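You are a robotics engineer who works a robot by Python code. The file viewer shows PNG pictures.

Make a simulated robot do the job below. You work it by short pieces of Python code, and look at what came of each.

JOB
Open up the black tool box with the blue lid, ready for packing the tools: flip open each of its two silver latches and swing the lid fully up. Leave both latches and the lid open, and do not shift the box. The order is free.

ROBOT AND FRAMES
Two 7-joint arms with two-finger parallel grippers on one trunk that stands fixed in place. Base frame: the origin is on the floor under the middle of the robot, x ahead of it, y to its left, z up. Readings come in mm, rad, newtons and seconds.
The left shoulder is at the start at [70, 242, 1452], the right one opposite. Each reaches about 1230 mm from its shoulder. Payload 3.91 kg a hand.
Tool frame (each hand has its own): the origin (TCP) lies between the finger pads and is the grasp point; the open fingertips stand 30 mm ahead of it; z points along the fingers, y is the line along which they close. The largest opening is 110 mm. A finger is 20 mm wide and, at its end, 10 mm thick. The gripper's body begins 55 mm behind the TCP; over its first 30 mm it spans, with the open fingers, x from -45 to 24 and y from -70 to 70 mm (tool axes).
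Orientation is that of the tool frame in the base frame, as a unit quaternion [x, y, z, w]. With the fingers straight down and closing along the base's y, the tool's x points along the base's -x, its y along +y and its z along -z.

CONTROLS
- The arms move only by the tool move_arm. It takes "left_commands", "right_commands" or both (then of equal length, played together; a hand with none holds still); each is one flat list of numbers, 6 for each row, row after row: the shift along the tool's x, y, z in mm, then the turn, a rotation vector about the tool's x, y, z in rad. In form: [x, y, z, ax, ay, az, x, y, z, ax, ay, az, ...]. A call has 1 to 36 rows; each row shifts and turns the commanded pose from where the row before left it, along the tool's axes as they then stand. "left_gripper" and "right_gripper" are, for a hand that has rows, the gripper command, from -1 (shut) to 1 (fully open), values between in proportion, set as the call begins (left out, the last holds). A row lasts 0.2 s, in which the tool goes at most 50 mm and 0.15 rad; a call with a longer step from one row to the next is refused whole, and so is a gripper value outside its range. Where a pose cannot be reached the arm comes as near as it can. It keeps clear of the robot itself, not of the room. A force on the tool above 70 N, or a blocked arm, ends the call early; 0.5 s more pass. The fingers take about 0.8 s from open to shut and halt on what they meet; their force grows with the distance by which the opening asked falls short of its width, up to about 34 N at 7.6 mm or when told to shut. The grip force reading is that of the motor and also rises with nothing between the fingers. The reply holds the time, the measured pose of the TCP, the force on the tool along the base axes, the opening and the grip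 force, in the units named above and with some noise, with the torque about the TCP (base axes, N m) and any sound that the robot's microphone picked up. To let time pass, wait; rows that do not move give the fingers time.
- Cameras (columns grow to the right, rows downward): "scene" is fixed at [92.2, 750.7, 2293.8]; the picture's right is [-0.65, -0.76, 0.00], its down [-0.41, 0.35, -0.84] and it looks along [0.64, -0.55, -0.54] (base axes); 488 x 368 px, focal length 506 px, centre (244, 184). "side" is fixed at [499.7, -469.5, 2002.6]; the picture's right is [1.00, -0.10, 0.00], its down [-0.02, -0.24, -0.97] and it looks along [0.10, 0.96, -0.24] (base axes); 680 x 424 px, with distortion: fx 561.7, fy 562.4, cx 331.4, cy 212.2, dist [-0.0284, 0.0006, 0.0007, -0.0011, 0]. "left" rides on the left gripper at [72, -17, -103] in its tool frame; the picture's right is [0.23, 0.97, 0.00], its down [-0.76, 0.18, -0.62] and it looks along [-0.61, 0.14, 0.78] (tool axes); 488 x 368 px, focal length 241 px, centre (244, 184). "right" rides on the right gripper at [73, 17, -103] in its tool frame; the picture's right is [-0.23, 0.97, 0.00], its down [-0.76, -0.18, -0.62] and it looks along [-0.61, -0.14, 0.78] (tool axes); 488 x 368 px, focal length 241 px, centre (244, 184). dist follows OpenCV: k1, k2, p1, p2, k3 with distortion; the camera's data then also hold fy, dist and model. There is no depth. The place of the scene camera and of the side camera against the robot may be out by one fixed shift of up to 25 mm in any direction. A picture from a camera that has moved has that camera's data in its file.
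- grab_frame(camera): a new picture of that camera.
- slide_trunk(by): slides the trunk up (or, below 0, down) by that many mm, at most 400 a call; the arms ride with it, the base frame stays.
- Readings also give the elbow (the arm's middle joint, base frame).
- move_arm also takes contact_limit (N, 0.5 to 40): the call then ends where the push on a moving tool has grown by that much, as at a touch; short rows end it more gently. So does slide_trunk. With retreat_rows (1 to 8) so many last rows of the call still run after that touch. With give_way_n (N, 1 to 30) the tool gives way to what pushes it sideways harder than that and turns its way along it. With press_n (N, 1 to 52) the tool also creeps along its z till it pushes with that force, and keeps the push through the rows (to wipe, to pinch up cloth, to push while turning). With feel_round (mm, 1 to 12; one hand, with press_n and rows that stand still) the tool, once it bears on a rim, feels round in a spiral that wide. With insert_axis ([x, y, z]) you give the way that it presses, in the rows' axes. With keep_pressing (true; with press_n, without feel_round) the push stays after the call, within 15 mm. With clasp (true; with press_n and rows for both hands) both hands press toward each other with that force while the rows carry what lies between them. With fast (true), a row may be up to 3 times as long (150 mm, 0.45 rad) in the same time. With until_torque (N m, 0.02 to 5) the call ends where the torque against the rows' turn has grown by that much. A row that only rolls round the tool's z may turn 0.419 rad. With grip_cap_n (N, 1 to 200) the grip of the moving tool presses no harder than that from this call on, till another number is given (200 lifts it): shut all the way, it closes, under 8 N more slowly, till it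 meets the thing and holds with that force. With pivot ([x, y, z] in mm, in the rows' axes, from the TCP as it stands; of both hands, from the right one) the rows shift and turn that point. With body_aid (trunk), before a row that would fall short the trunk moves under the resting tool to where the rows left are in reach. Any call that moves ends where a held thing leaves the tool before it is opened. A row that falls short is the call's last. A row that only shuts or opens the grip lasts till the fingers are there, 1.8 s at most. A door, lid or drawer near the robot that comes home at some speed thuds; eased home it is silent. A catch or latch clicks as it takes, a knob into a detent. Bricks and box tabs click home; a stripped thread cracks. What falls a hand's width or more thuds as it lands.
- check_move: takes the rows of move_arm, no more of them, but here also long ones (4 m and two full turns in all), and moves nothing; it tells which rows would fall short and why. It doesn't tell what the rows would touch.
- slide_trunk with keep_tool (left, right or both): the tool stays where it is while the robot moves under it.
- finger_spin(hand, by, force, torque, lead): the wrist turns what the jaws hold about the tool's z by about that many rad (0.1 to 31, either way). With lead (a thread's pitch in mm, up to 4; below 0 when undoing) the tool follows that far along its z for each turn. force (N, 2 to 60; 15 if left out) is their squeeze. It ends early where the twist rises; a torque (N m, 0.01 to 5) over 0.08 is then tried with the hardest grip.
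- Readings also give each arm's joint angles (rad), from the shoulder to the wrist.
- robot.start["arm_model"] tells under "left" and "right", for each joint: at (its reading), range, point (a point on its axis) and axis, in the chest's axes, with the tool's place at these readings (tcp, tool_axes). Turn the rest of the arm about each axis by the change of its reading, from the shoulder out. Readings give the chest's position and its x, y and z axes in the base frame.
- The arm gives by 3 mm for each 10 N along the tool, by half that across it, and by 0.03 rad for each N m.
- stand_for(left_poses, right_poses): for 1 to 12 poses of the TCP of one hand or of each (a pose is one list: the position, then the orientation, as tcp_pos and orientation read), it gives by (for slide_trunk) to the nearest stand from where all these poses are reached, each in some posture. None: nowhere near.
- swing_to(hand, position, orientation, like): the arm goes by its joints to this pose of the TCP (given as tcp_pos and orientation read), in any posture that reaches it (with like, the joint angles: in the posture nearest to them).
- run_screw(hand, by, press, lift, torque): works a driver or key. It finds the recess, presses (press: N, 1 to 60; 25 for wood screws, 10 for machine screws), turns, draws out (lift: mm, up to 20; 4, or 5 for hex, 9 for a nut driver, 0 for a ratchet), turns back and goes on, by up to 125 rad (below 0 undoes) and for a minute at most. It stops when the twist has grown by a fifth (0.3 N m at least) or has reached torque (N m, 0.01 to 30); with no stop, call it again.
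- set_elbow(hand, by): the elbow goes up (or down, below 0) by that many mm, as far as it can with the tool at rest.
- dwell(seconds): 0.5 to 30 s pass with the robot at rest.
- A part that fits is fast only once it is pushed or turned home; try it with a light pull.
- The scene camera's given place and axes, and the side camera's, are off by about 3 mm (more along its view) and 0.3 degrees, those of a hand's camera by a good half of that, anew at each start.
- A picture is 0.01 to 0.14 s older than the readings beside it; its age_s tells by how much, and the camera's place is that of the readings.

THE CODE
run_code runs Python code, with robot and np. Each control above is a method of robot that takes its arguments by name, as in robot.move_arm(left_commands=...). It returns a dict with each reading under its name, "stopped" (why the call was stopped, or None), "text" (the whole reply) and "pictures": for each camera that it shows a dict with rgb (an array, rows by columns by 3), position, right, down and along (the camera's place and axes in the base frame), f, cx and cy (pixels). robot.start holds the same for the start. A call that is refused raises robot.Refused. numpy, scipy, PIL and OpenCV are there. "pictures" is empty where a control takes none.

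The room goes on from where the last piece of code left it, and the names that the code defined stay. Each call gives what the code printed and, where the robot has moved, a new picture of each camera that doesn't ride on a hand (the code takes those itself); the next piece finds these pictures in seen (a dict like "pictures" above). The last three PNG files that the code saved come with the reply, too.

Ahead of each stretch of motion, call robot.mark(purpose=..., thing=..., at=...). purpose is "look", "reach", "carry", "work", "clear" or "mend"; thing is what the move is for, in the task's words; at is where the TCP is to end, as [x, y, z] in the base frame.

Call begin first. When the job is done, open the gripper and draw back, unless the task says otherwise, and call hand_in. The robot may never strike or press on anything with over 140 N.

Request:
begin()

```text
The code runs in /workdir/runs/start0.
time_s: 0.0
left_tcp_pos: [509.3, 585.0, 2027.9]
left_orientation: [0.0, 1.0, 0.0, 0.001]
left_force: [-0.2, -0.1, -0.8]
left_torque: [0.03, -0.01, 0.0]
left_width: 110.0
left_gripper_force: 0.1
left_joint angles: [2.932, -0.031, 2.18, 1.025, 0.215, 2.007, 2.285]
left_elbow: [203.2, 255.3, 1976.6]
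right_tcp_pos: [639.7, -47.1, 1981.9]
right_orientation: [-0.001, 1.0, -0.001, 0.0]
right_force: [0.5, 0.2, -0.1]
right_torque: [-0.01, 0.0, 0.0]
right_width: 110.1
right_gripper_force: 0.2
right_joint angles: [2.735, 0.241, -2.082, 1.068, -0.529, 2.007, -2.377]
right_elbow: [300.5, -340.4, 1934.9]
trunk travel left (down, up): [-897.0, 43.0]
chest position: [9.7, 1.9, 1451.5]
chest axes: [[1.0, 0.0004, -0.0068], [-0.0004, 1.0, -0.0012], [0.0068, 0.0012, 1.0]]
at 0 s; pictures: scene, side
```

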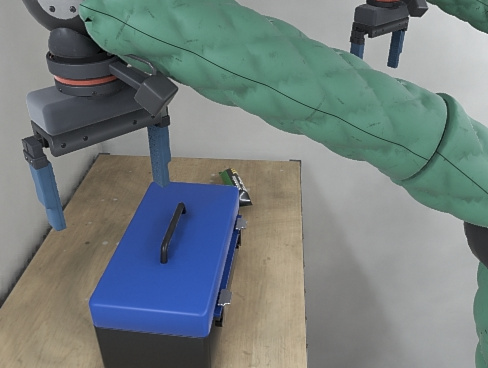

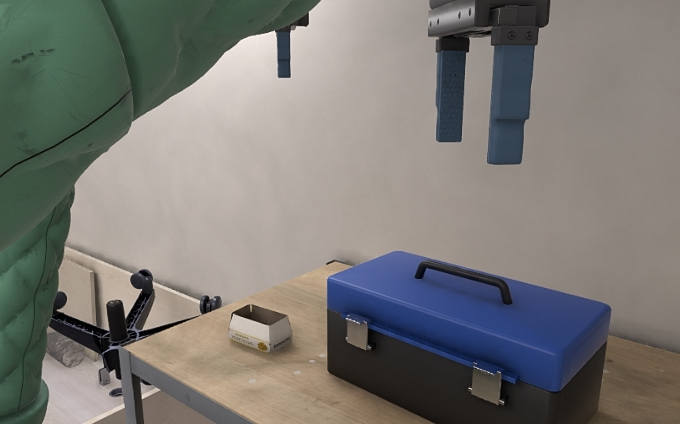

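```python
from PIL import Image
import cv2
print(robot.start.keys())
P={}
for c in ['scene','side','left','right']:
    r=robot.grab_frame(camera=c)
    p=r['pictures'][c]; P[c]=p
    print(c,{k:v for k,v in p.items() if k!='rgb'})
def save(p,name,s=2,box=None):
    im=Image.fromarray(np.array(p['rgb']).astype(np.uint8))
    if box: im=im.crop(box)
    im.resize((int(im.width*s),int(im.height*s)),Image.BICUBIC).save(name)
save(P['left'],'left.png');save(P['right'],'right.png');save(P['side'],'side.png',3,(300,220,640,424))
print(robot.start['arm_model'])
```

```text
dict_keys(['stopped', 'text', 'time_s', 'left_tcp_pos', 'left_orientation', 'left_force', 'left_torque', 'left_width', 'left_gripper_force', 'left_joint angles', 'left_elbow', 'right_tcp_pos', 'right_orientation', 'right_force', 'right_torque', 'right_width', 'right_gripper_force', 'right_joint angles', 'right_elbow', 'trunk travel left (down, up)', 'chest position', 'chest axes', 'pictures', 'arm_model'])
scene {'position': array([  92.2,  750.7, 2293.8]), 'right': array([-0.6531, -0.7573,  0.    ]), 'down': array([-0.4068,  0.3509, -0.8434]), 'along': array([ 0.6387, -0.5509, -0.5372]), 'f': 505.5, 'cx': 244.0, 'cy': 184.0, 'age_s': 0.072}
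side {'position': array([ 499.7, -469.5, 2002.6]), 'right': array([ 0.9951, -0.0992,  0.    ]), 'down': array([-0.0243, -0.2438, -0.9695]), 'along': array([ 0.0962,  0.9647, -0.245 ]), 'f': 561.7, 'cx': 331.4, 'cy': 212.2, 'fy': 562.4, 'dist': array([-0.0284,  0.0006,  0.0007, -0.0011,  0.    ]), 'model': 'radial', 'age_s': 0.057}
left {'position': array([ 436.6,  565.7, 2131. ]), 'right': array([-0.2276,  0.9738,  0.    ]), 'down': array([0.762 , 0.1781, 0.6225]), 'along': array([ 0.6062,  0.1417, -0.7826]), 'f': 241.4, 'cx': 244.0, 'cy': 184.0, 'age_s': 0.019}
right {'position': array([ 565.8,  -29.2, 2082.7]), 'right': array([ 2.266e-01,  9.740e-01, -1.000e-04]), 'down': array([ 0.7612, -0.177 ,  0.6239]), 'along': array([ 0.6076, -0.1415, -0.7815]), 'f': 241.4, 'cx': 244.0, 'cy': 184.0, 'age_s': 0.049}
{'left': {'at': [2.9318, -0.03107, 2.17939, 1.02433, 0.21468, 2.00713, 2.28446], 'range': [[-1.15192, 2.96706], [-0.40143, 2.56563], [-2.56563, 2.56563], [0.03491, 2.51327], [-2.86234, 2.86234], [-2.00713, 2.00713], [-3.00197, 3.00197]], 'point': [[60.1, 154.1, 1.3], [60.1, 240.7, 1.4], [92.8, 235.5, 160.3], [190.1, 253.7, 527.5], [279.5, 346.1, 629.4], [478.9, 578.3, 776.1], [479.7, 578.4, 721.2]], 'axis': [[0.0, -1.0, -0.0012], [-0.9795, -0.0003, 0.2017], [-0.2016, 0.0323, -0.9789], [-0.8, 0.5712, 0.1836], [-0.5876, -0.684, -0.4324], [-0.7558, 0.6547, -0.0086], [-0.0136, -0.0026, 0.9999]], 'slides': [False, False, False, False, False, False, False], 'tcp': [481.5, 578.8, 586.2], 'tool_axes': [[-0.9999, 0.0001, -0.0136], [0.0001, 1.0, 0.0026], [0.0136, 0.0026, -0.9999]]}, 'right': {'at': [2.73493, 0.24051, -2.08183, 1.06867, -0.52849, 2.00678, -2.37627], 'range': [[-1.15192, 2.96706], [-0.40143, 2.56563], [-2.56563, 2.56563], [0.03491, 2.51327], [-2.86234, 2.86234], [-2.00713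, 2.00713], [-3.00197, 3.00197]], 'point': [[60.1, -157.7, 1.0], [60.1, -244.3, 0.8], [121.5, -283.1, 145.9], [284.3, -342.2, 484.6], [390.6, -264.9, 582.7], [610.5, -51.9, 729.4], [611.2, -51.9, 674.4]], 'axis': [[0.0, -1.0, -0.0012], [0.9211, 0.0005, -0.3893], [0.3781, -0.2393, 0.8943], [-0.7581, 0.4744, 0.4474], [0.6477, 0.6274, 0.4322], [-0.6928, 0.721, -0.0084], [0.0138, 0.0016, -0.9999]], 'slides': [False, False, False, False, False, False, False], 'tcp': [613.1, -51.6, 539.4], 'tool_axes': [[-0.9999, -0.0002, -0.0138], [-0.0002, 1.0, 0.0016], [0.0138, 0.0016, -0.9999]]}}
at 0 s; pictures: left.png, right.png, side.png
```

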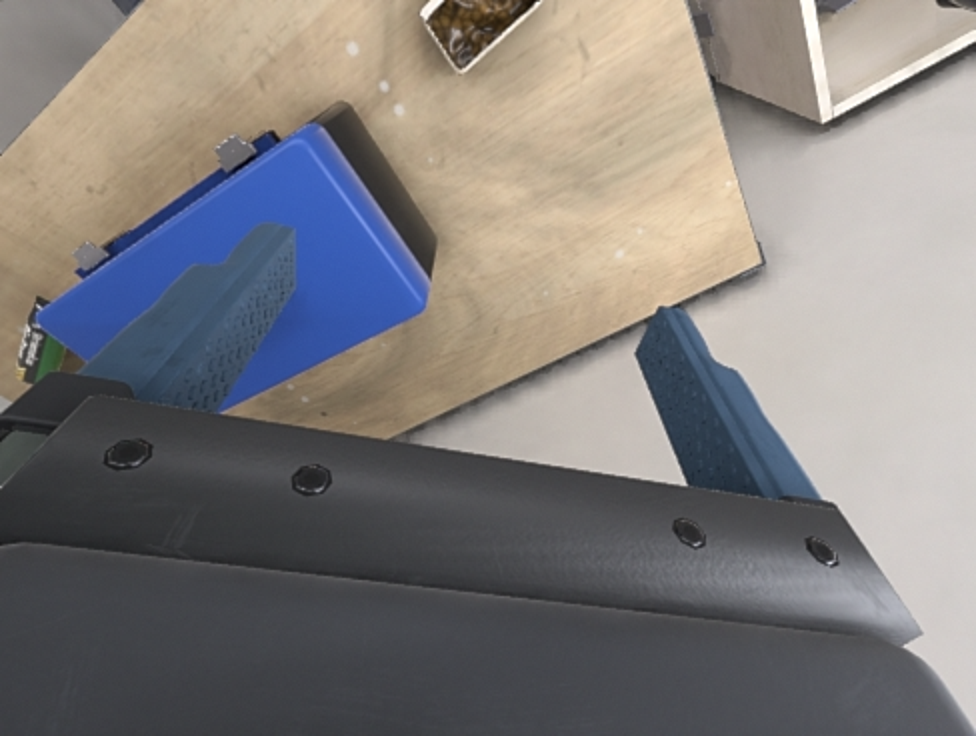

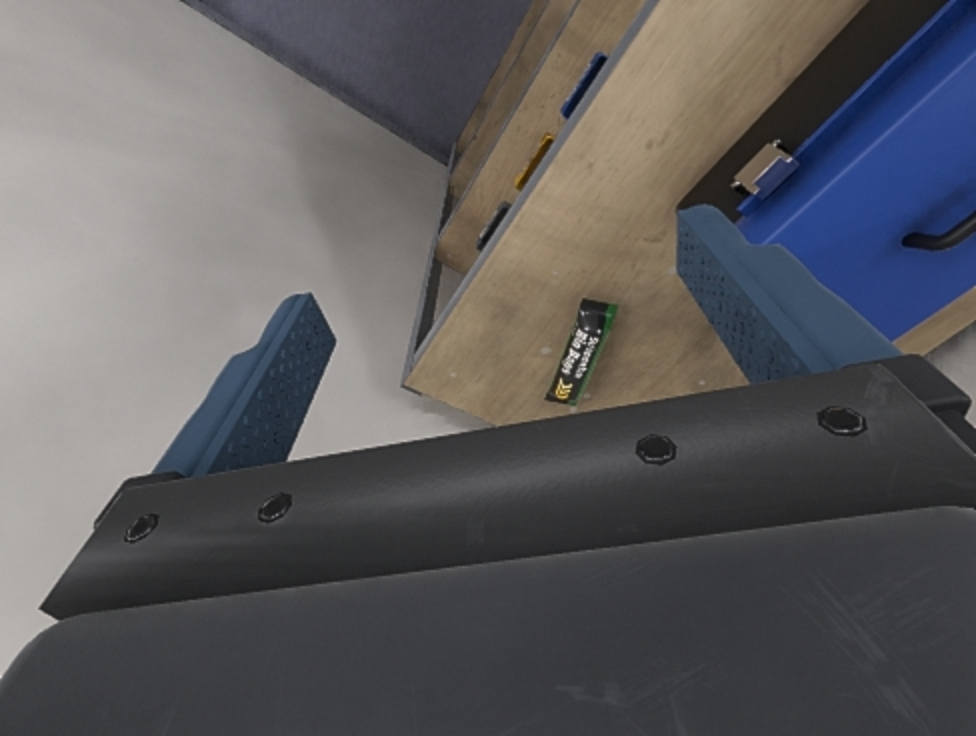

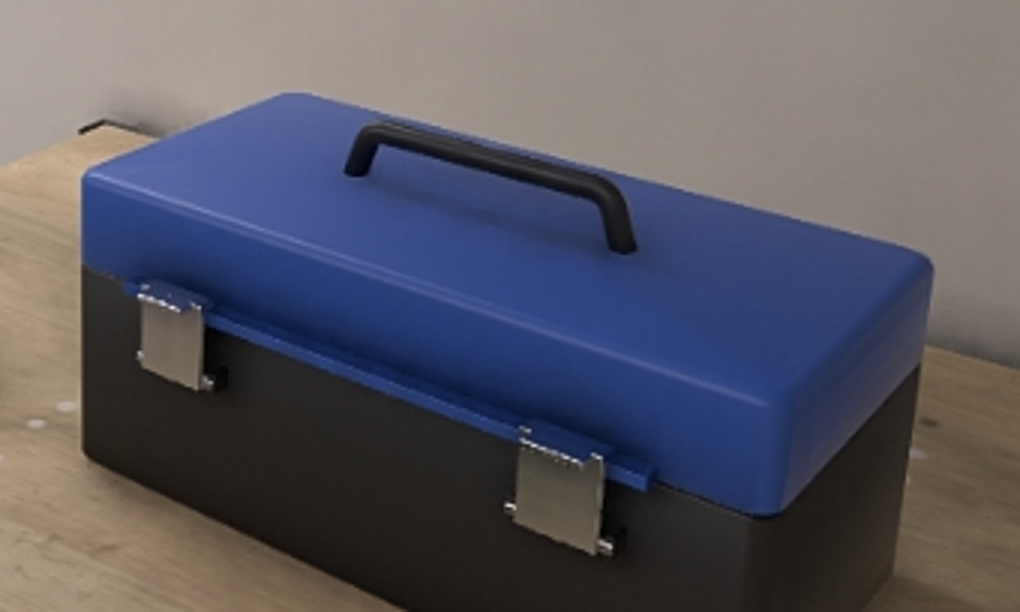

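```python
def avg(c,n=8):
    ps=[robot.grab_frame(camera=c)['pictures'][c] for i in range(n)]
    p=dict(ps[-1]); p['rgb']=np.mean([np.array(q['rgb'],float) for q in ps],axis=0)
    return p
for c in P: P[c]=avg(c)
def crop(p,box,s,gam=1.0):
    a=np.clip(np.array(p['rgb'],float)/255,0,1)**gam*255
    im=Image.fromarray(a.astype(np.uint8)).crop(box)
    return im.resize((im.width*s,im.height*s),Image.BICUBIC)
def cat(ims,name):
    W=sum(i.width for i in ims);H=max(i.height for i in ims)
    o=Image.new('RGB',(W,H));x=0
    for i in ims:o.paste(i,(x,0));x+=i.width
    o.save(name)
cat([crop(P['side'],(335,305,385,360),12,.8),crop(P['side'],(462,355,522,415),12,.8)],'a.png')
cat([crop(P['scene'],(200,270,250,340),12,.8),crop(P['scene'],(215,195,265,265),12,.8)],'b.png')
cat([crop(P['right'],(355,60,410,115),12,.8),crop(P['left'],(95,55,150,105),12,.8)],'c.png')
```

```text
at 0 s; pictures: a.png, b.png, c.png
```

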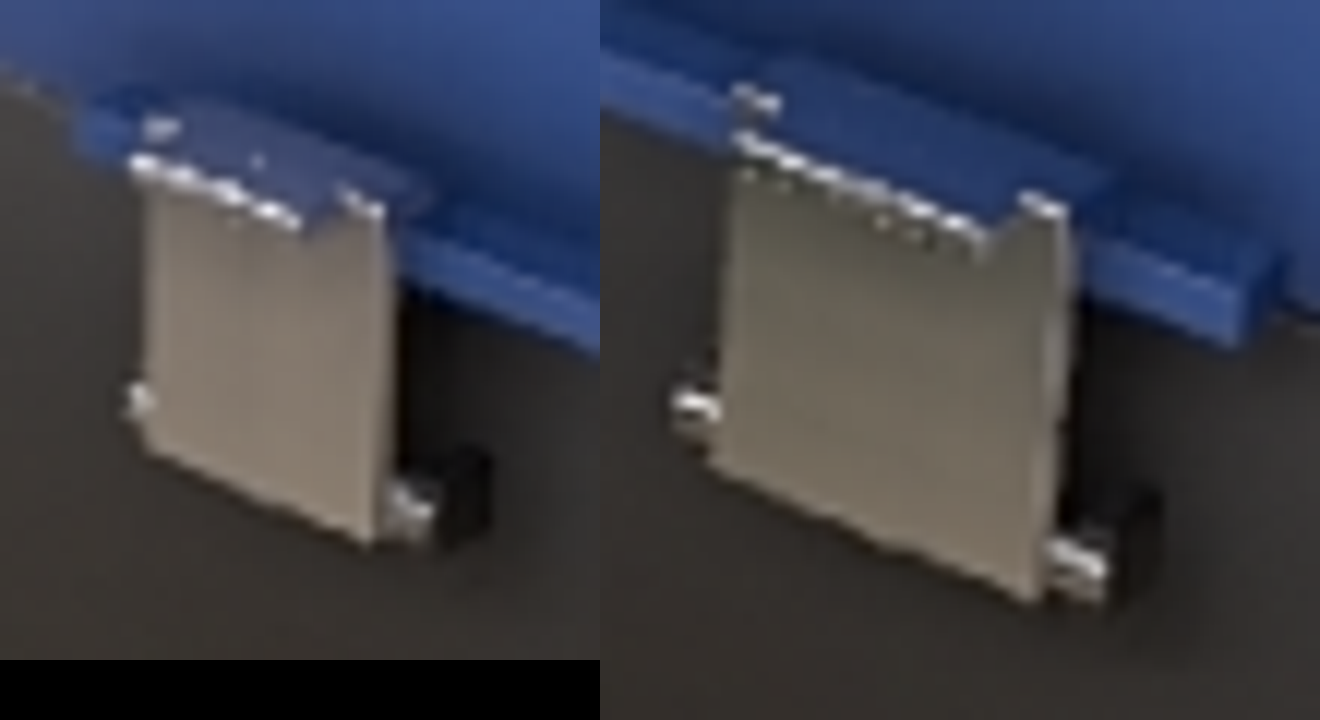

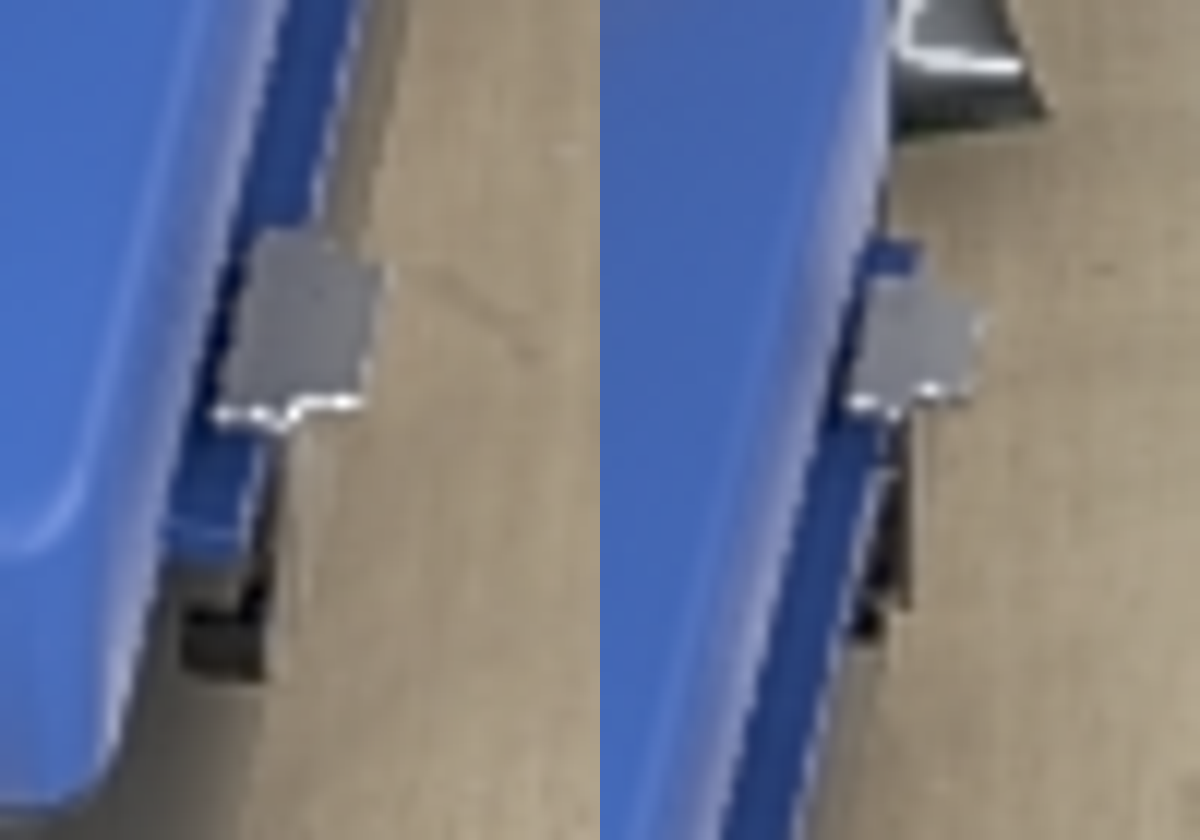

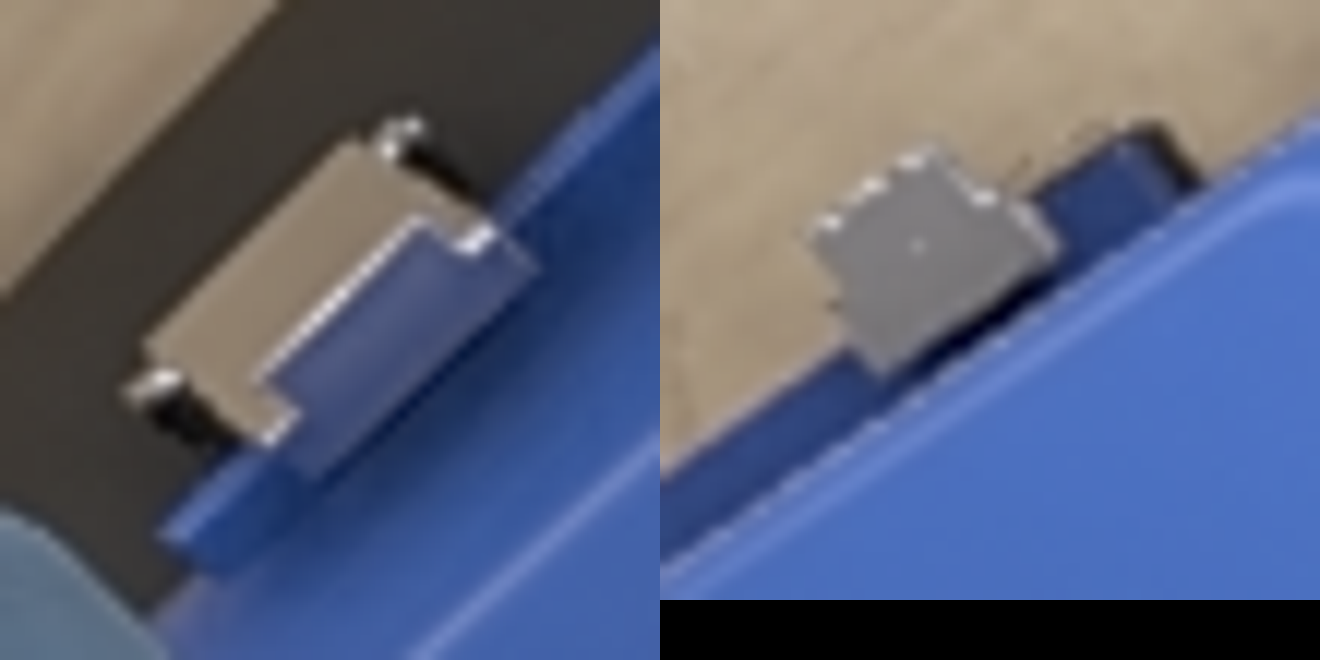

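```python
crop(P['scene'],(70,160,270,368),5,.8).save('a.png')
crop(P['side'],(315,235,625,424),4,.7).save('b.png')
cat([crop(P['side'],(420,100,540,180),6,.8),crop(P['side'],(265,20,305,90),6,.8),crop(P['scene'],(25,190,85,240),6,.8)],'c.png')
```

```text
at 0 s; pictures: a.png, b.png, c.png
```

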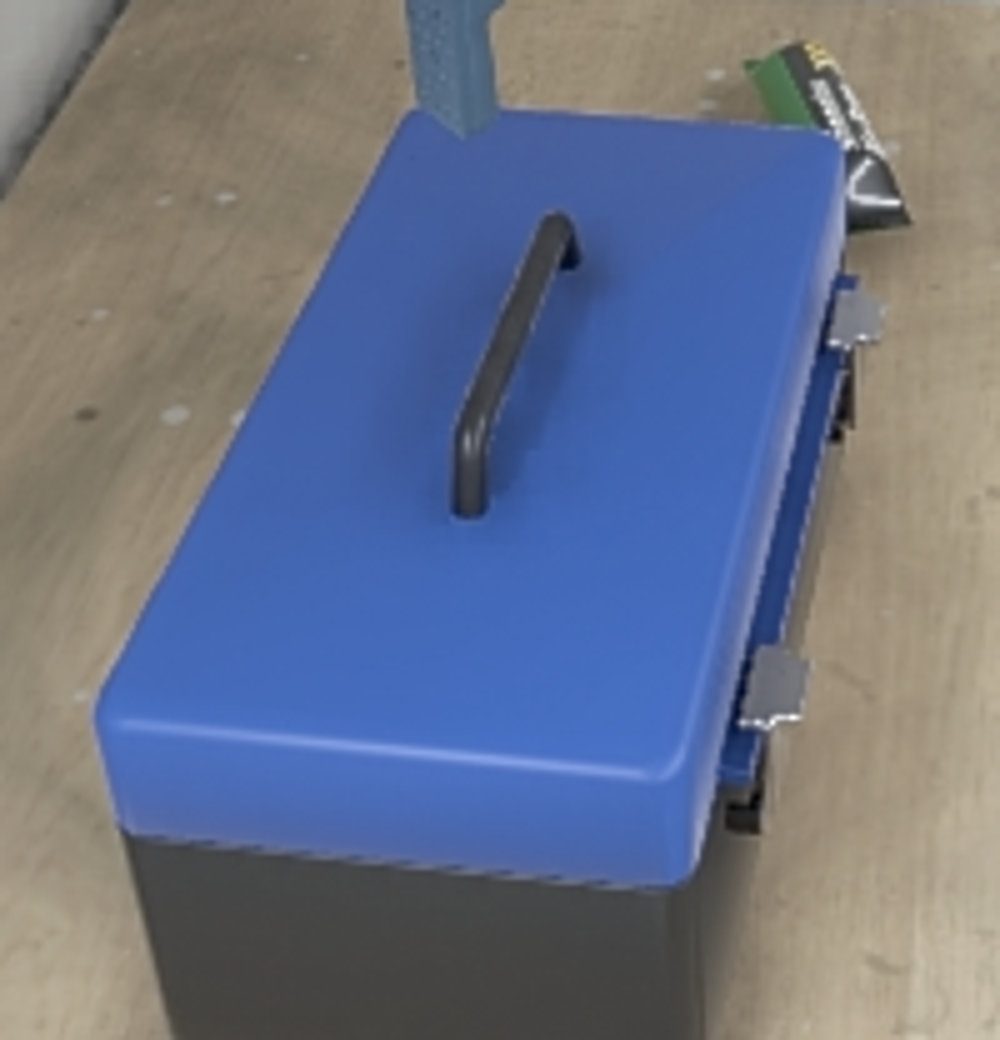

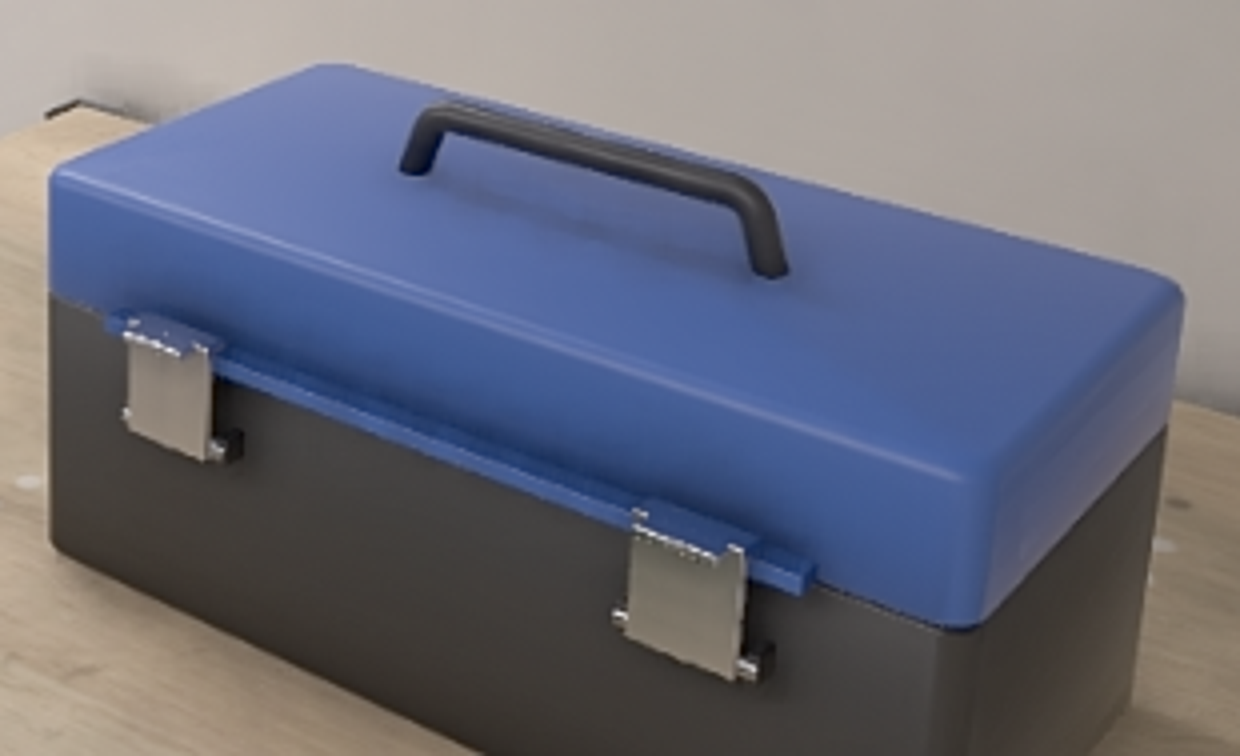

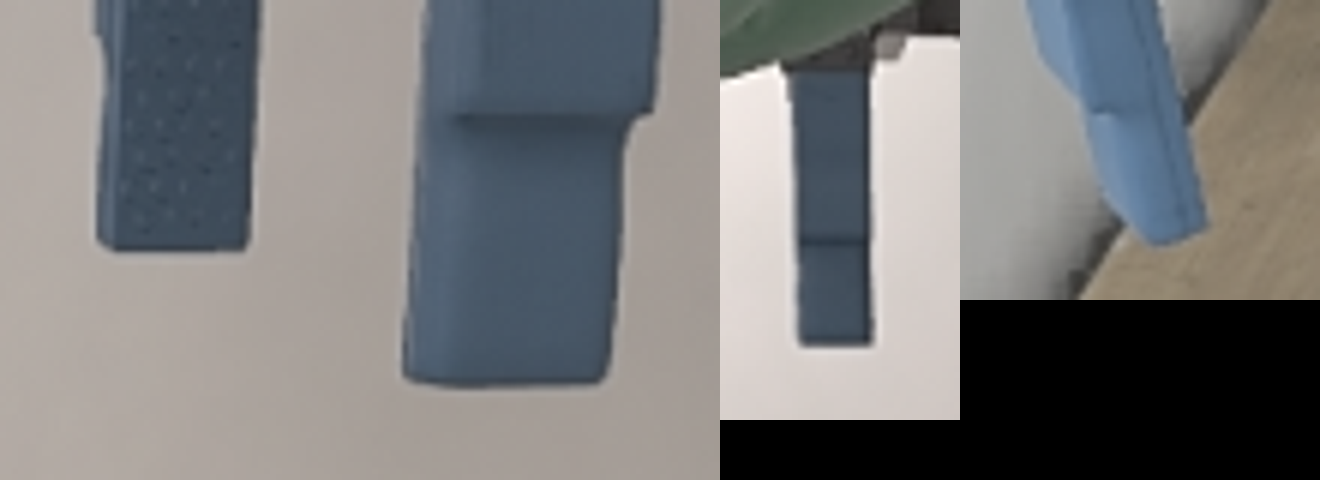

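```python
from scipy.optimize import least_squares
from scipy.spatial.transform import Rotation as Rot
def proj(p,X,sh=np.zeros(3),rv=np.zeros(3)):
    d=np.atleast_2d(np.array(X,float))-(p['position']+sh)
    d=Rot.from_rotvec(rv).inv().apply(d)
    x=d@p['right']/(d@p['along']);y=d@p['down']/(d@p['along'])
    if 'dist' in p:
        k1,k2,p1,p2,k3=p['dist'];r2=x*x+y*y;k=1+k1*r2+k2*r2*r2
        x,y=x*k+2*p1*x*y+p2*(r2+2*x*x),y*k+p1*(r2+2*y*y)+2*p2*x*y
    return np.squeeze(np.stack([p['cx']+p['f']*x,p['cy']+p.get('fy',p['f'])*y],1))
names=['ox','oy','oz','yaw','s','tw','tn','h','pw','pn','hn','pinw','pb','lw','ln','lz','hw','hy','hz']
x0=dict(ox=600,oy=250,oz=1700,yaw=-0.8,s=100,tw=14,tn=12,h=40,pw=18,pn=2,hn=-10,pinw=24,pb=-5,lw=130,ln=-2,lz=36,hw=60,hy=-100,hz=85)
obs=[
('side','s-tw,tn,h',473.7,366.5),('side','s+tw,tn,h',494.1,375.25),('side','s-pw,pn,h',473.5,362.9),('side','s+pw,pn,h',500.6,372.7),
('side','s-pinw,0,0',468.6,388.8),('side','s+pinw,0,0',503.7,402.7),('side','s-pw,pn,pb',471.3,393.5),('side','s+pw,pn,pb',498.25,405.25),('side','lw,ln,lz',515.75,379.2),
('right','s+tw,tn,h',376.25,92.1),('right','s-tw,tn,h',389.8,78.2),('right','s+pw,pn,h',377.3,96.9),('right','s-pw,pn,h',396,79.2),
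('right','s+pinw,0,0',365.8,92.9),('right','s-pinw,0,0',389.6,70.2),('right','s+pw,pn,pb',366.8,88.75),('right','s-pw,pn,pb',384.2,71.7),('right','lw,ln,lz',369.2,105),
('right','s-pw,hn,h',400,82.3),('right','s+pw,hn,h',381,100),
('scene','s+tw,tn,h',247.1,221.25),('scene','s-tw,tn,h',245.7,227.9),('scene','lw,ln,lz',241.8,215.25),('scene','s-pw,hn,h',235.6,228.6),
('side','-s-tw,tn,h',346,318.3),('side','-s+tw,tn,h',360.2,323.5),('side','-s+pw,pn,h',366.9,322.5),('side','-s-pinw,0,0',345.9,338.3),('side','-s+pinw,0,0',370.7,347.7),('side','-s-pw,pn,pb',347.1,342.25),('side','-s+pw,pn,pb',366,350.4),
('scene','-s+tw,tn,h',232.3,292.3),('scene','-s-tw,tn,h',230.2,303.6),('scene','-s+pw,hn,h',221.5,289.2),('scene','-s-pw,hn,h',217.7,304.6),('scene','-lw,ln,lz',220.4,314.6),
('left','-s+tw,tn,h',107.1,74.3),('left','-s-tw,tn,h',117.7,67.1),('left','-s+pw,hn,h',113.75,86.5),('left','-s-pw,hn,h',128.5,75.8),('left','-lw,ln,lz',133.75,66.25),
('side','-hw,hy,hz',315+415/4,235+168/4),('side','hw,hy,hz',315+771/4,235+270/4),('scene','-hw,hy,hz',70+469/5,160+508/5),('scene','hw,hy,hz',70+568/5,160+261/5),('right','hw,hy,hz',455,120),
]
st=robot.start
RT=np.array(st['right_tcp_pos']);LT=np.array(st['left_tcp_pos'])
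fix=[('side',RT+[0,55,-30],420+183/6,100+251/6),('side',RT+[0,-65,-30],420+525/6,100+386/6),('side',LT+[0,-65,-30],265+116/6,20+346/6)]
def bf(d):
    u=np.array([np.cos(d['yaw']),np.sin(d['yaw']),0]);n=np.array([u[1],-u[0],0])
    return np.array([d['ox'],d['oy'],d['oz']]),u,n
cams=['scene','side','left','right']
def unpack(x):
    d=dict(zip(names,x));c=x[len(names):].reshape(4,6)
    return d,{k:(c[i,:3],c[i,3:]) for i,k in enumerate(cams)}
def res(x):
    d,C=unpack(x);O,u,n=bf(d);r=[]
    for c,e,a,b in obs:
        q=eval(e,{},d);X=O+q[0]*u+q[1]*n+[0,0,q[2]]
        r+=list((proj(P[c],X,*C[c])-[a,b])/0.5)
    for c,X,a,b in fix: r+=list((proj(P[c],X,*C[c])-[a,b])/1.5)
    for c in cams:
        r+=list(C[c][0]/(14 if c[0]=='s' else 1.8))+list(C[c][1]/(0.005 if c[0]=='s' else 0.003))
    return np.array(r)
sol=least_squares(res,np.r_[[x0[k] for k in names],np.zeros(24)],x_scale='jac')
D,C=unpack(sol.x);sd=np.sqrt(np.diag(np.linalg.inv(sol.jac.T@sol.jac)))
np.set_printoptions(precision=3,suppress=True,linewidth=150)
for i,k in enumerate(names):print(k,round(D[k],3),round(sd[i],3))
print(C);print(sol.fun.round(1));print(bf(D))
```

```text
ox 689.628 1.547
oy 273.645 1.859
oz 1590.737 2.49
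yaw -0.838 0.003
s 111.125 0.613
tw 14.316 0.275
tn 12.662 0.757
h 42.439 0.673
pw 19.569 0.219
pn 3.069 0.713
hn -8.662 0.813
pinw 25.803 0.347
pb -4.38 0.672
lw 149.216 0.893
ln -1.3 0.884
lz 38.254 0.915
hw 78.706 0.629
hy -116.992 1.141
hz 86.598 0.959
{'scene': (array([-2.837, 11.226,  4.311]), array([ 0.   , -0.001,  0.   ])), 'side': (array([-3.935, 20.766,  6.262]), array([0.001, 0.   , 0.004])), 'left': (array([-1.326, -0.035, -0.89 ]), array([ 0.001,  0.002, -0.001])), 'right': (array([ 2.127, -0.917,  0.389]), array([-0.001, -0.003, -0.002]))}
[-0.2  0.5 -0.9 -1.8  0.2 -0.4  0.6  0.4 -0.  -0.7  0.4  0.4  0.1  0.8 -0.3 -0.5 -0.1  0.7  0.  -1.2  0.6 -0.5 -0.4  0.  -0.  -1.1  1.   0.3 -1.3
  0.3  0.5  0.2 -0.3 -0.1  0.2  0.9 -0.2  0.6  0.   1.   0.1 -1.6 -0.4  0.9  0.9 -0.1 -0.4  0.9  0.1 -0.1 -0.2  0.2 -0.3  0.2 -0.4 -0.7 -0.1  1.1
  0.5  0.1  0.5 -0.4  0.3 -0.1 -0.2  0.1 -0.1  0.   0.3  0.2 -0.3 -0.1  0.3  0.5  0.5 -0.7  0.3 -1.2 -0.3  0.  -0.7  0.8  0.   0.2 -0.1  0.   0.4
 -0.2 -0.5 -0.2 -0.2  0.2  0.1 -0.2  0.2  0.2 -0.2  0.1 -0.2  0.8  0.3  0.  -0.2  0.1 -0.3  1.5  0.4  0.2  0.1  0.7 -0.7 -0.  -0.5  0.2  0.8 -0.3
  1.2 -0.5  0.2 -0.4 -1.2 -0.7]
(array([ 689.628,  273.645, 1590.737]), array([ 0.669, -0.743,  0.   ]), array([-0.743, -0.669,  0.   ]))
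at 0 s; pictures: none, as the robot has not moved
```

```python
O,U,N=bf(D);Z=np.array([0,0,1.])
def W(u,n,z): return O+u*U+n*N+z*Z
def B(X): X=np.array(X)-O; return np.array([X@U,X@N,X[2]])
def ray(p,a,b,c=(np.zeros(3),np.zeros(3))):
    x=(a-p['cx'])/p['f'];y=(b-p['cy'])/p.get('fy',p['f'])
    if 'dist' in p:
        x,y=cv2.undistortPoints(np.array([[[x,y]]],float),np.eye(3),np.array(p['dist']))[0,0]
    d=p['along']+x*p['right']+y*p['down']
    return p['position']+c[0],Rot.from_rotvec(c[1]).apply(d/np.linalg.norm(d))
def hit(c,a,b,ax,val,p=None):
    o,d=ray(p or P[c],a,b,C[c]);ob=B(o);db=B(o+d)-ob
    return ob+db*(val-ob[ax])/db[ax]
print('lip root',hit('side',315+818/4,235+567/4,0,149.2),hit('scene',70+720/5,160+768/5,0,-149.2))
print('lip bottom',hit('side',462+(1238-600)/12,355+347/12,0,149.2))
for nf in(-13,-15):
  print('seam L',hit('side',315+50/4,235+292/4,1,nf),'bottom L',hit('side',315+56/4,235+548/4,1,nf),'bottom',hit('side',315+480/4,235+754/4,1,nf),'seam R',hit('side',315+940/4,235+626/4,1,nf))
def overlay(p,c,segs,box,s,gam=.8):
    im=np.array(crop(p,box,s,gam)).copy()
    for a,b in segs:
        q=[(proj(p,X,*c)-box[:2])*s for X in(a,b)]
        cv2.line(im,tuple(int(v) for v in q[0]),tuple(int(v) for v in q[1]),(255,255,0),1,cv2.LINE_AA)
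    return Image.fromarray(im)
def boxsegs(hw,n0,n1,zs):
    S=[];cs=[(-hw,n0),(hw,n0),(hw,n1),(-hw,n1)]
    for i in range(4):
        for z in zs:S.append((W(*cs[i],z),W(*cs[(i+1)%4],z)))
        S.append((W(*cs[i],zs[0]),W(*cs[i],zs[-1])))
    return S
S=boxsegs(212,-14,-220,[-75,31,86.6])
overlay(P['scene'],C['scene'],S,(70,160,270,368),4).save('a.png')
overlay(P['side'],C['side'],S,(315,235,625,424),4).save('b.png')
overlay(P['left'],C['left'],S,(0,30,260,230),4).save('c.png')
print('shoulders',B([70,242,1452]),B([70,-242,1452]),'tcps',B(LT),B(RT))
for a,b in[(100,153),(301,160),(307,367),(0,310)]:print('table',hit('scene',a,b,2,-75))
for a,b in[(120,347),(333,260)]:print('table',hit('side',a,b,2,-75))
print('carton',hit('side',270,352,2,-75),hit('side',292,343,2,-75))
```

```text
lip root [149.2   -12.75   37.248] [-149.2    -12.359   39.194]
lip bottom [149.2    -1.019  32.169]
seam L [-189.039  -13.      32.458] bottom L [-185.78   -13.     -85.831] bottom [ 28.534 -13.    -87.735] seam R [189.621 -13.     32.436]
seam L [-190.901  -15.      31.253] bottom L [-187.633  -15.     -87.405] bottom [ 27.351 -15.    -89.315] seam R [188.941 -15.     31.231]
shoulders [-390.923  481.788 -138.737] [ -31.124  805.518 -138.737] tcps [-352.072  -74.201  437.163] [205.042 251.65  391.163]
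table [ 581.961 -516.193  -75.   ]
table [616.983 122.231 -75.   ]
table [-151.083  157.627  -75.   ]
table [ -90.029 -476.925  -75.   ]
table [-517.268  197.413  -75.   ]
table [-559.153 -432.471  -75.   ]
carton [-299.297   21.71   -75.   ] [-295.168  -29.277  -75.   ]
at 0 s; pictures: a.png, b.png, c.png
```

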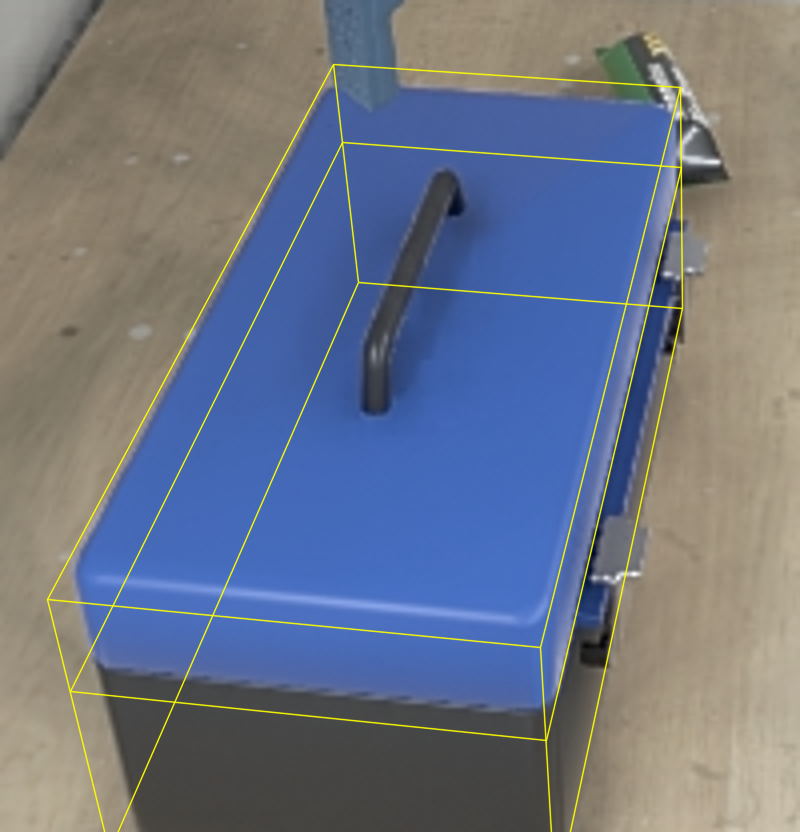

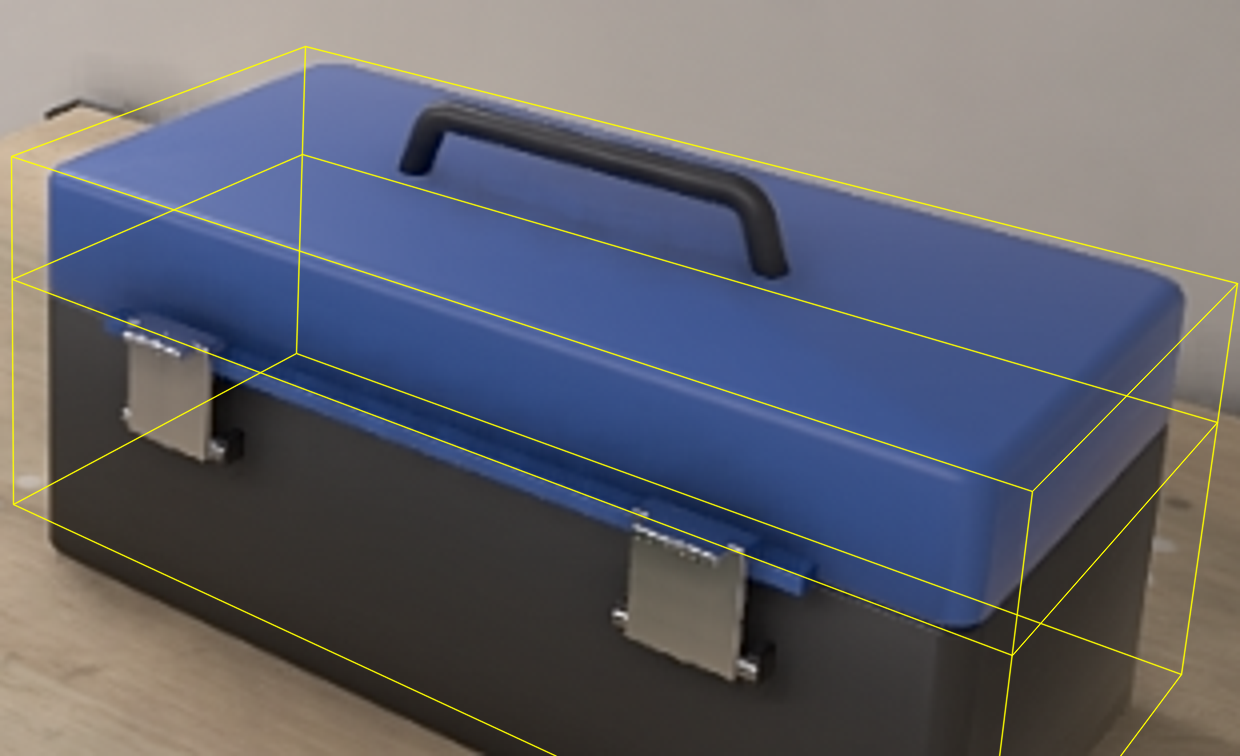

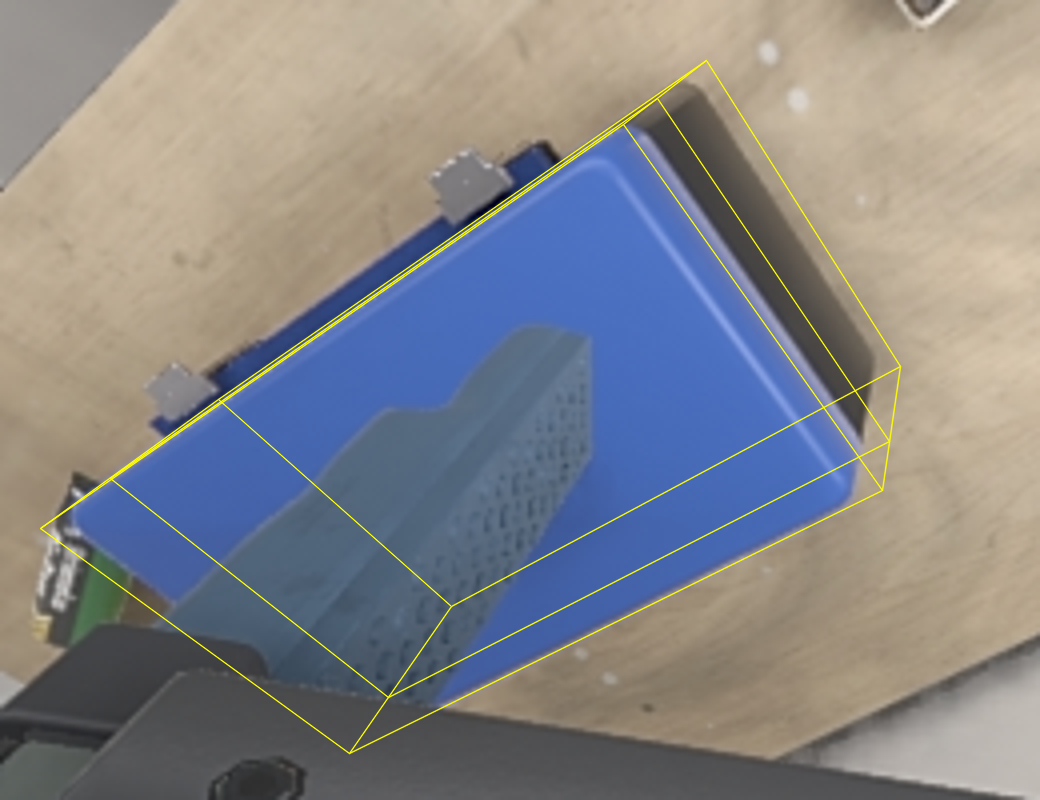

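```python
AM=st['arm_model'];CP=np.array(st['chest position']);CA=np.array(st['chest axes']).T
def fk(q,h='left'):
    m=AM[h];R=np.eye(3);t=np.zeros(3);pts=[]
    for i in range(7):
        p=np.array(m['point'][i]);a=np.array(m['axis'][i]);a=a/np.linalg.norm(a)
        pts.append(CP+CA@(R@p+t))
        Ri=Rot.from_rotvec(a*(q[i]-m['at'][i])).as_matrix()
        t=t+R@(p-Ri@p);R=R@Ri
    return CP+CA@(R@np.array(m['tcp'])+t),CA@R@np.array(m['tool_axes']).T,np.array(pts)
q0=np.array(st['left_joint angles']);print(fk(q0)[:2])
lim=np.array(AM['left']['range'])
def ik(p,R,q):
    def f(x):
        a,b,_=fk(x);return np.r_[a-p,300*Rot.from_matrix(b@R.T).as_rotvec(),8*(x-q)]
    s=least_squares(f,np.clip(q,lim[:,0]+1e-3,lim[:,1]-1e-3),bounds=(lim[:,0],lim[:,1]));return s.x,np.linalg.norm(s.fun[:6])
def ori(phi):
    ph=np.radians(phi);z=-np.cos(ph)*N-np.sin(ph)*Z;x=-U;return np.stack([x,np.cross(z,x),z],1)
print('tool y at 45',B(O+ori(45)[:,1]))
def pose(u,n,z,phi,off): R=ori(phi);return W(u,n,z)-R@np.array(off,float),R
def interp(a,b,ds=45,da=.14):
    rv=Rot.from_matrix(a[1].T@b[1]).as_rotvec();k=int(max(1,np.ceil(np.linalg.norm(b[0]-a[0])/ds),np.ceil(np.linalg.norm(rv)/da)))
    return [(a[0]+(b[0]-a[0])*i/k,a[1]@Rot.from_rotvec(rv*i/k).as_matrix()) for i in range(1,k+1)]
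def rows(a,L):
    o=[]
    for b in L:
        o+=list(a[1].T@(b[0]-a[0]))+list(Rot.from_matrix(a[1].T@b[1]).as_rotvec());a=b
    return [float(v) for v in o]
cur=(LT,Rot.from_quat(st['left_orientation']).as_matrix())
sg=np.sign(ori(45)[2,1]) # +1: tool y points up
E=[0,-sg*10,30]
def lidpt(n,z,th):
    t=np.radians(th);a,b=n+220,z-31.5;return -220+a*np.cos(t)-b*np.sin(t),31.5+a*np.sin(t)+b*np.cos(t)
way=[pose(-111,9,60,45,E),pose(-111,35,-15,45,E),pose(111,9,60,45,E),pose(111,35,-15,45,E),pose(0,-10,57,10,[0,0,30])]+[pose(0,*lidpt(-40,58,th),10+th*.52,[0,0,30]) for th in(20,40,60,80,100,115)]
q=q0;a=cur
for b in way:
    for c in interp(a,b): q,e=ik(*c,q)
    a=b;pts=fk(q)[2];print(B(b[0]).round(),q.round(2),round(e,1),'elbow',B(pts[3]).round(),'wrist',B(pts[5]).round())
r=robot.check_move(left_commands=rows(cur,way));print(r)
```

```text
(array([ 495.085,  581.512, 2033.457]), array([[-1.   , -0.   ,  0.007],
       [-0.   ,  1.   ,  0.001],
       [-0.007,  0.001, -1.   ]]))
tool y at 45 [ 0.    -0.707  0.707]
[-111.   23.   88.] [ 2.97 -0.4   2.57  1.99  0.52  0.62  1.54] 110.9 elbow [-169.  522.  354.] wrist [-141.   38.  229.]
[-111.   49.   13.] [ 2.97 -0.4   2.57  2.19  0.88  0.47  1.16] 122.8 elbow [-169.  522.  354.] wrist [-185.   67.  146.]
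[111.  23.  88.] [ 2.74 -0.4   2.57  1.5   0.55  1.03  1.77] 193.2 elbow [-96. 441. 314.] wrist [ 42. -41. 308.]
[111.  49.  13.] [ 2.73 -0.4   2.57  1.68  0.72  0.9   1.57] 229.7 elbow [-93. 438. 312.] wrist [ -3. -47. 226.]
[-0. 20. 62.] [ 2.93 -0.4   2.57  2.24  2.67  0.54 -0.67] 204.7 elbow [-157.  509.  349.] wrist [-189.   70.  110.]
[ -0. -32. 128.] [ 2.93 -0.4   2.57  1.93  1.16  0.26  0.9 ] 155.3 elbow [-157.  508.  349.] wrist [-117.   22.  237.]
[  0. -73. 183.] [ 2.89 -0.4   2.57  1.7   0.41  0.56  1.71] 95.4 elbow [-145.  496.  344.] wrist [-54.   4. 322.]
[   0. -130.  220.] [ 2.85 -0.4   2.57  1.56  0.28  0.74  1.87] 19.0 elbow [-131.  480.  337.] wrist [ -8.  -6. 355.]
[   0. -196.  237.] [ 2.75 -0.29  2.54  1.34  0.26  0.96  1.88] 0.1 elbow [-140.  400.  334.] wrist [ -0. -78. 386.]
[   0. -263.  231.] [ 2.61 -0.13  2.54  1.07  0.25  1.21  1.88] 0.1 elbow [-154.  294.  312.] wrist [  -0. -174.  398.]
[   0. -310.  212.] [ 2.49 -0.02  2.55  0.84  0.25  1.4   1.89] 0.1 elbow [-164.  215.  275.] wrist [  -0. -244.  390.]
{'stopped': None, 'text': "left hand would fall short: row 1, 2, 3, 4, 5, 6, 7, 8, 9 (row 1: the arm would meet the robot's body; short by 327.0 mm and 0.838 rad; another posture of the arm reaches the last pose; with body_aid the robot looks for a place from which the rows are in reach)", 'left hand would fall short': "row 1, 2, 3, 4, 5, 6, 7, 8, 9 (row 1: the arm would meet the robot's body; short by 327.0 mm and 0.838 rad; another posture of the arm reaches the last pose; with body_aid the robot looks for a place from which the rows are in reach)", 'pictures': {}}
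at 0 s; pictures: scene, side
```

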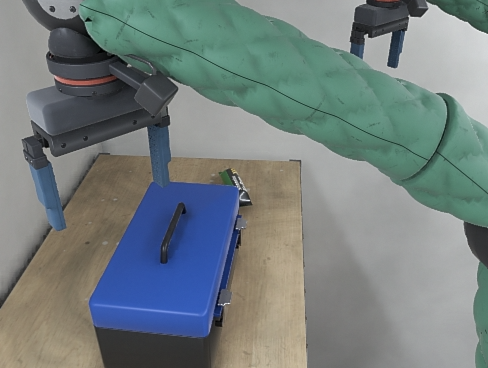

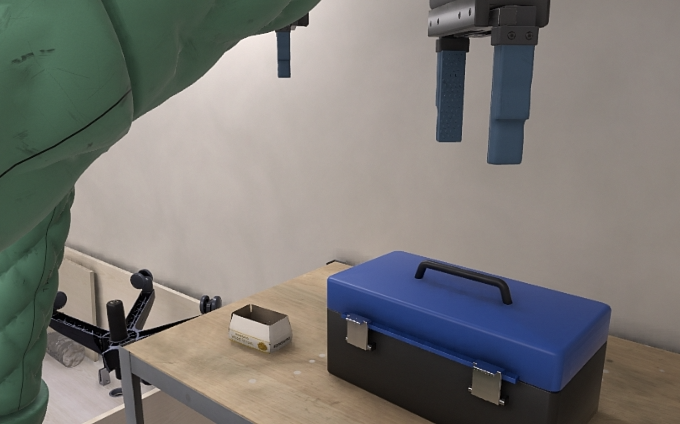

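```python
def ik(p,R,q,h='left',w=8):
    def f(x):
        a,b,_=fk(x,h);return np.r_[a-p,300*Rot.from_matrix(b@R.T).as_rotvec(),w*(x-q)]
    s=least_squares(f,np.clip(q,lim[:,0]+1e-3,lim[:,1]-1e-3),bounds=(lim[:,0],lim[:,1]));return s.x,np.linalg.norm(s.fun[:6])
qr0=np.array(st['right_joint angles']);curR=(RT,Rot.from_quat(st['right_orientation']).as_matrix());curL=cur
print(fk(qr0,'right')[0],RT)
def sim(way,h,a=None,q=None):
    if a is None: a,q=(curL,q0) if h=='left' else (curR,qr0)
    a0=a
    for b in way:
        for c in interp(a,b): q,e=ik(*c,q,h)
        a=b;pts=fk(q,h)[2];print(B(b[0]).round(),q.round(2),round(e,1),'elbow',B(pts[3]).round(),'wrist',B(pts[5]).round())
    print(robot.check_move(**{h+'_commands':rows(a0,way)})['text'])
sim(way,'right')
rng=np.random.default_rng(0)
for b in (way[0],way[4]):
    S=[]
    for i in range(25):
        q,e=ik(*b,rng.uniform(lim[:,0],lim[:,1]),'left',3)
        if e<3:S.append(np.r_[q.round(2),B(fk(q)[2][3]).round()])
    print(np.array(sorted(S,key=lambda s:s[-1])))
```

```text
[ 626.642  -49.424 1987.135] [ 639.7  -47.1 1981.9]
[-111.   23.   88.] [ 2.93 -0.17 -2.26  1.69 -0.37  0.43 -1.17] 0.1 elbow [-29. 628. 373.] wrist [-111.  157.  223.]
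[-111.   49.   13.] [ 2.96 -0.2  -2.3   1.84 -0.37  0.27 -1.13] 0.0 elbow [-52. 627. 373.] wrist [-111.  183.  148.]
[111.  23.  88.] [ 2.74  0.08 -2.38  1.67 -0.47  0.46 -1.4 ] 0.0 elbow [138. 641. 349.] wrist [111. 158. 223.]
[111.  49.  13.] [ 2.75  0.06 -2.45  1.82 -0.49  0.3  -1.36] 0.0 elbow [130. 640. 352.] wrist [111. 183. 148.]
[-0. 20. 62.] [ 2.97 -0.23 -2.52  1.96 -0.2  -0.5  -1.33] 0.1 elbow [-56. 621. 370.] wrist [  0. 207.  95.]
[ -0. -32. 128.] [ 2.9  -0.16 -2.46  1.71 -0.27 -0.08 -1.34] 0.1 elbow [-10. 616. 369.] wrist [ -0. 146. 195.]
[  0. -73. 183.] [ 2.81 -0.15 -2.39  1.44 -0.27  0.32 -1.4 ] 0.1 elbow [ 22. 585. 354.] wrist [ -0.  90. 280.]
[   0. -130.  220.] [ 2.67 -0.24 -2.36  1.08 -0.25  0.71 -1.47] 0.1 elbow [ 28. 511. 313.] wrist [ -0.  13. 345.]
[   0. -196.  237.] [ 2.4  -0.4  -2.22  0.49 -0.44  1.2  -1.49] 1.4 elbow [ 22. 390. 205.] wrist [  0. -77. 385.]
[   0. -263.  231.] [ 2.19 -0.4  -1.58  0.4  -1.18  1.38 -1.42] 71.1 elbow [ 49. 349. 143.] wrist [   7. -100.  360.]
[   0. -310.  212.] [ 2.15 -0.4  -1.57  0.41 -1.2   1.4  -1.41] 121.5 elbow [ 57. 341. 127.] wrist [  13. -114.  330.]
right hand would fall short: row 9, 10, 11 (row 9: the arm would meet the robot's body; short by 6.0 mm and 0.017 rad; no clear posture reaches the last pose from here; with body_aid the robot looks for a place from which the rows are in reach)
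[[   2.32    1.02   -1.63    2.15    1.41   -2.01    0.07 -567.     15.     74.  ]
 [   2.32    1.02   -1.63    2.15    1.41   -2.01    0.07 -567.     15.     74.  ]
 [   2.32    1.02   -1.63    2.15    1.41   -2.01    0.07 -567.     15.     74.  ]
 [  -0.77    2.12    1.46    2.15    1.43   -1.98    0.08 -572.     21.     83.  ]
 [   0.03    2.57    0.4     2.15    1.78   -1.24    0.05 -587.    276.    324.  ]]
[[   0.96   -0.4    -0.      2.21    2.06    1.58    1.4    53.    304.   -393.  ]
 [   0.96   -0.4    -0.      2.22    2.06    1.58    1.4    53.    304.   -393.  ]
 [   0.96   -0.4    -0.      2.22    2.06    1.58    1.4    53.    304.   -393.  ]
 [   0.96   -0.4    -0.      2.21   -1.08   -1.58   -1.74   53.    304.   -393.  ]
 [   1.03    0.08   -0.29    2.22    2.36    2.01    1.72  -94.    101.   -385.  ]
 [   1.03    0.08   -0.29    2.22    2.36    2.01    1.72  -94.    101.   -385.  ]
 [   2.31    0.81   -1.88    2.21    0.78   -2.01    0.19 -460.     11.    122.  ]
 [   2.31    0.81   -1.88    2.21    0.78   -2.01    0.19 -460.     11.    122.  ]
 [  -0.83    2.34    1.26    2.22    0.78   -2.01    0.19 -460.     11.    123.  ]
 [  -0.39    2.57    0.72    2.22    1.04   -1.66    0.47 -460.    148.    283.  ]
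 [  -0.39    2.57    0.72    2.22   -2.1     1.66   -2.68 -460.    148.    283.  ]
 [  -0.39    2.57    0.72    2.22    1.04   -1.66    0.47 -460.    148.    283.  ]
 [   2.85    0.47   -2.55    2.21    1.1    -1.53    0.54 -445.    205.    324.  ]
 [   2.86    0.45   -2.57    2.21    1.11   -1.51    0.55 -442.    213.    330.  ]]
at 0 s; pictures: scene, side
```

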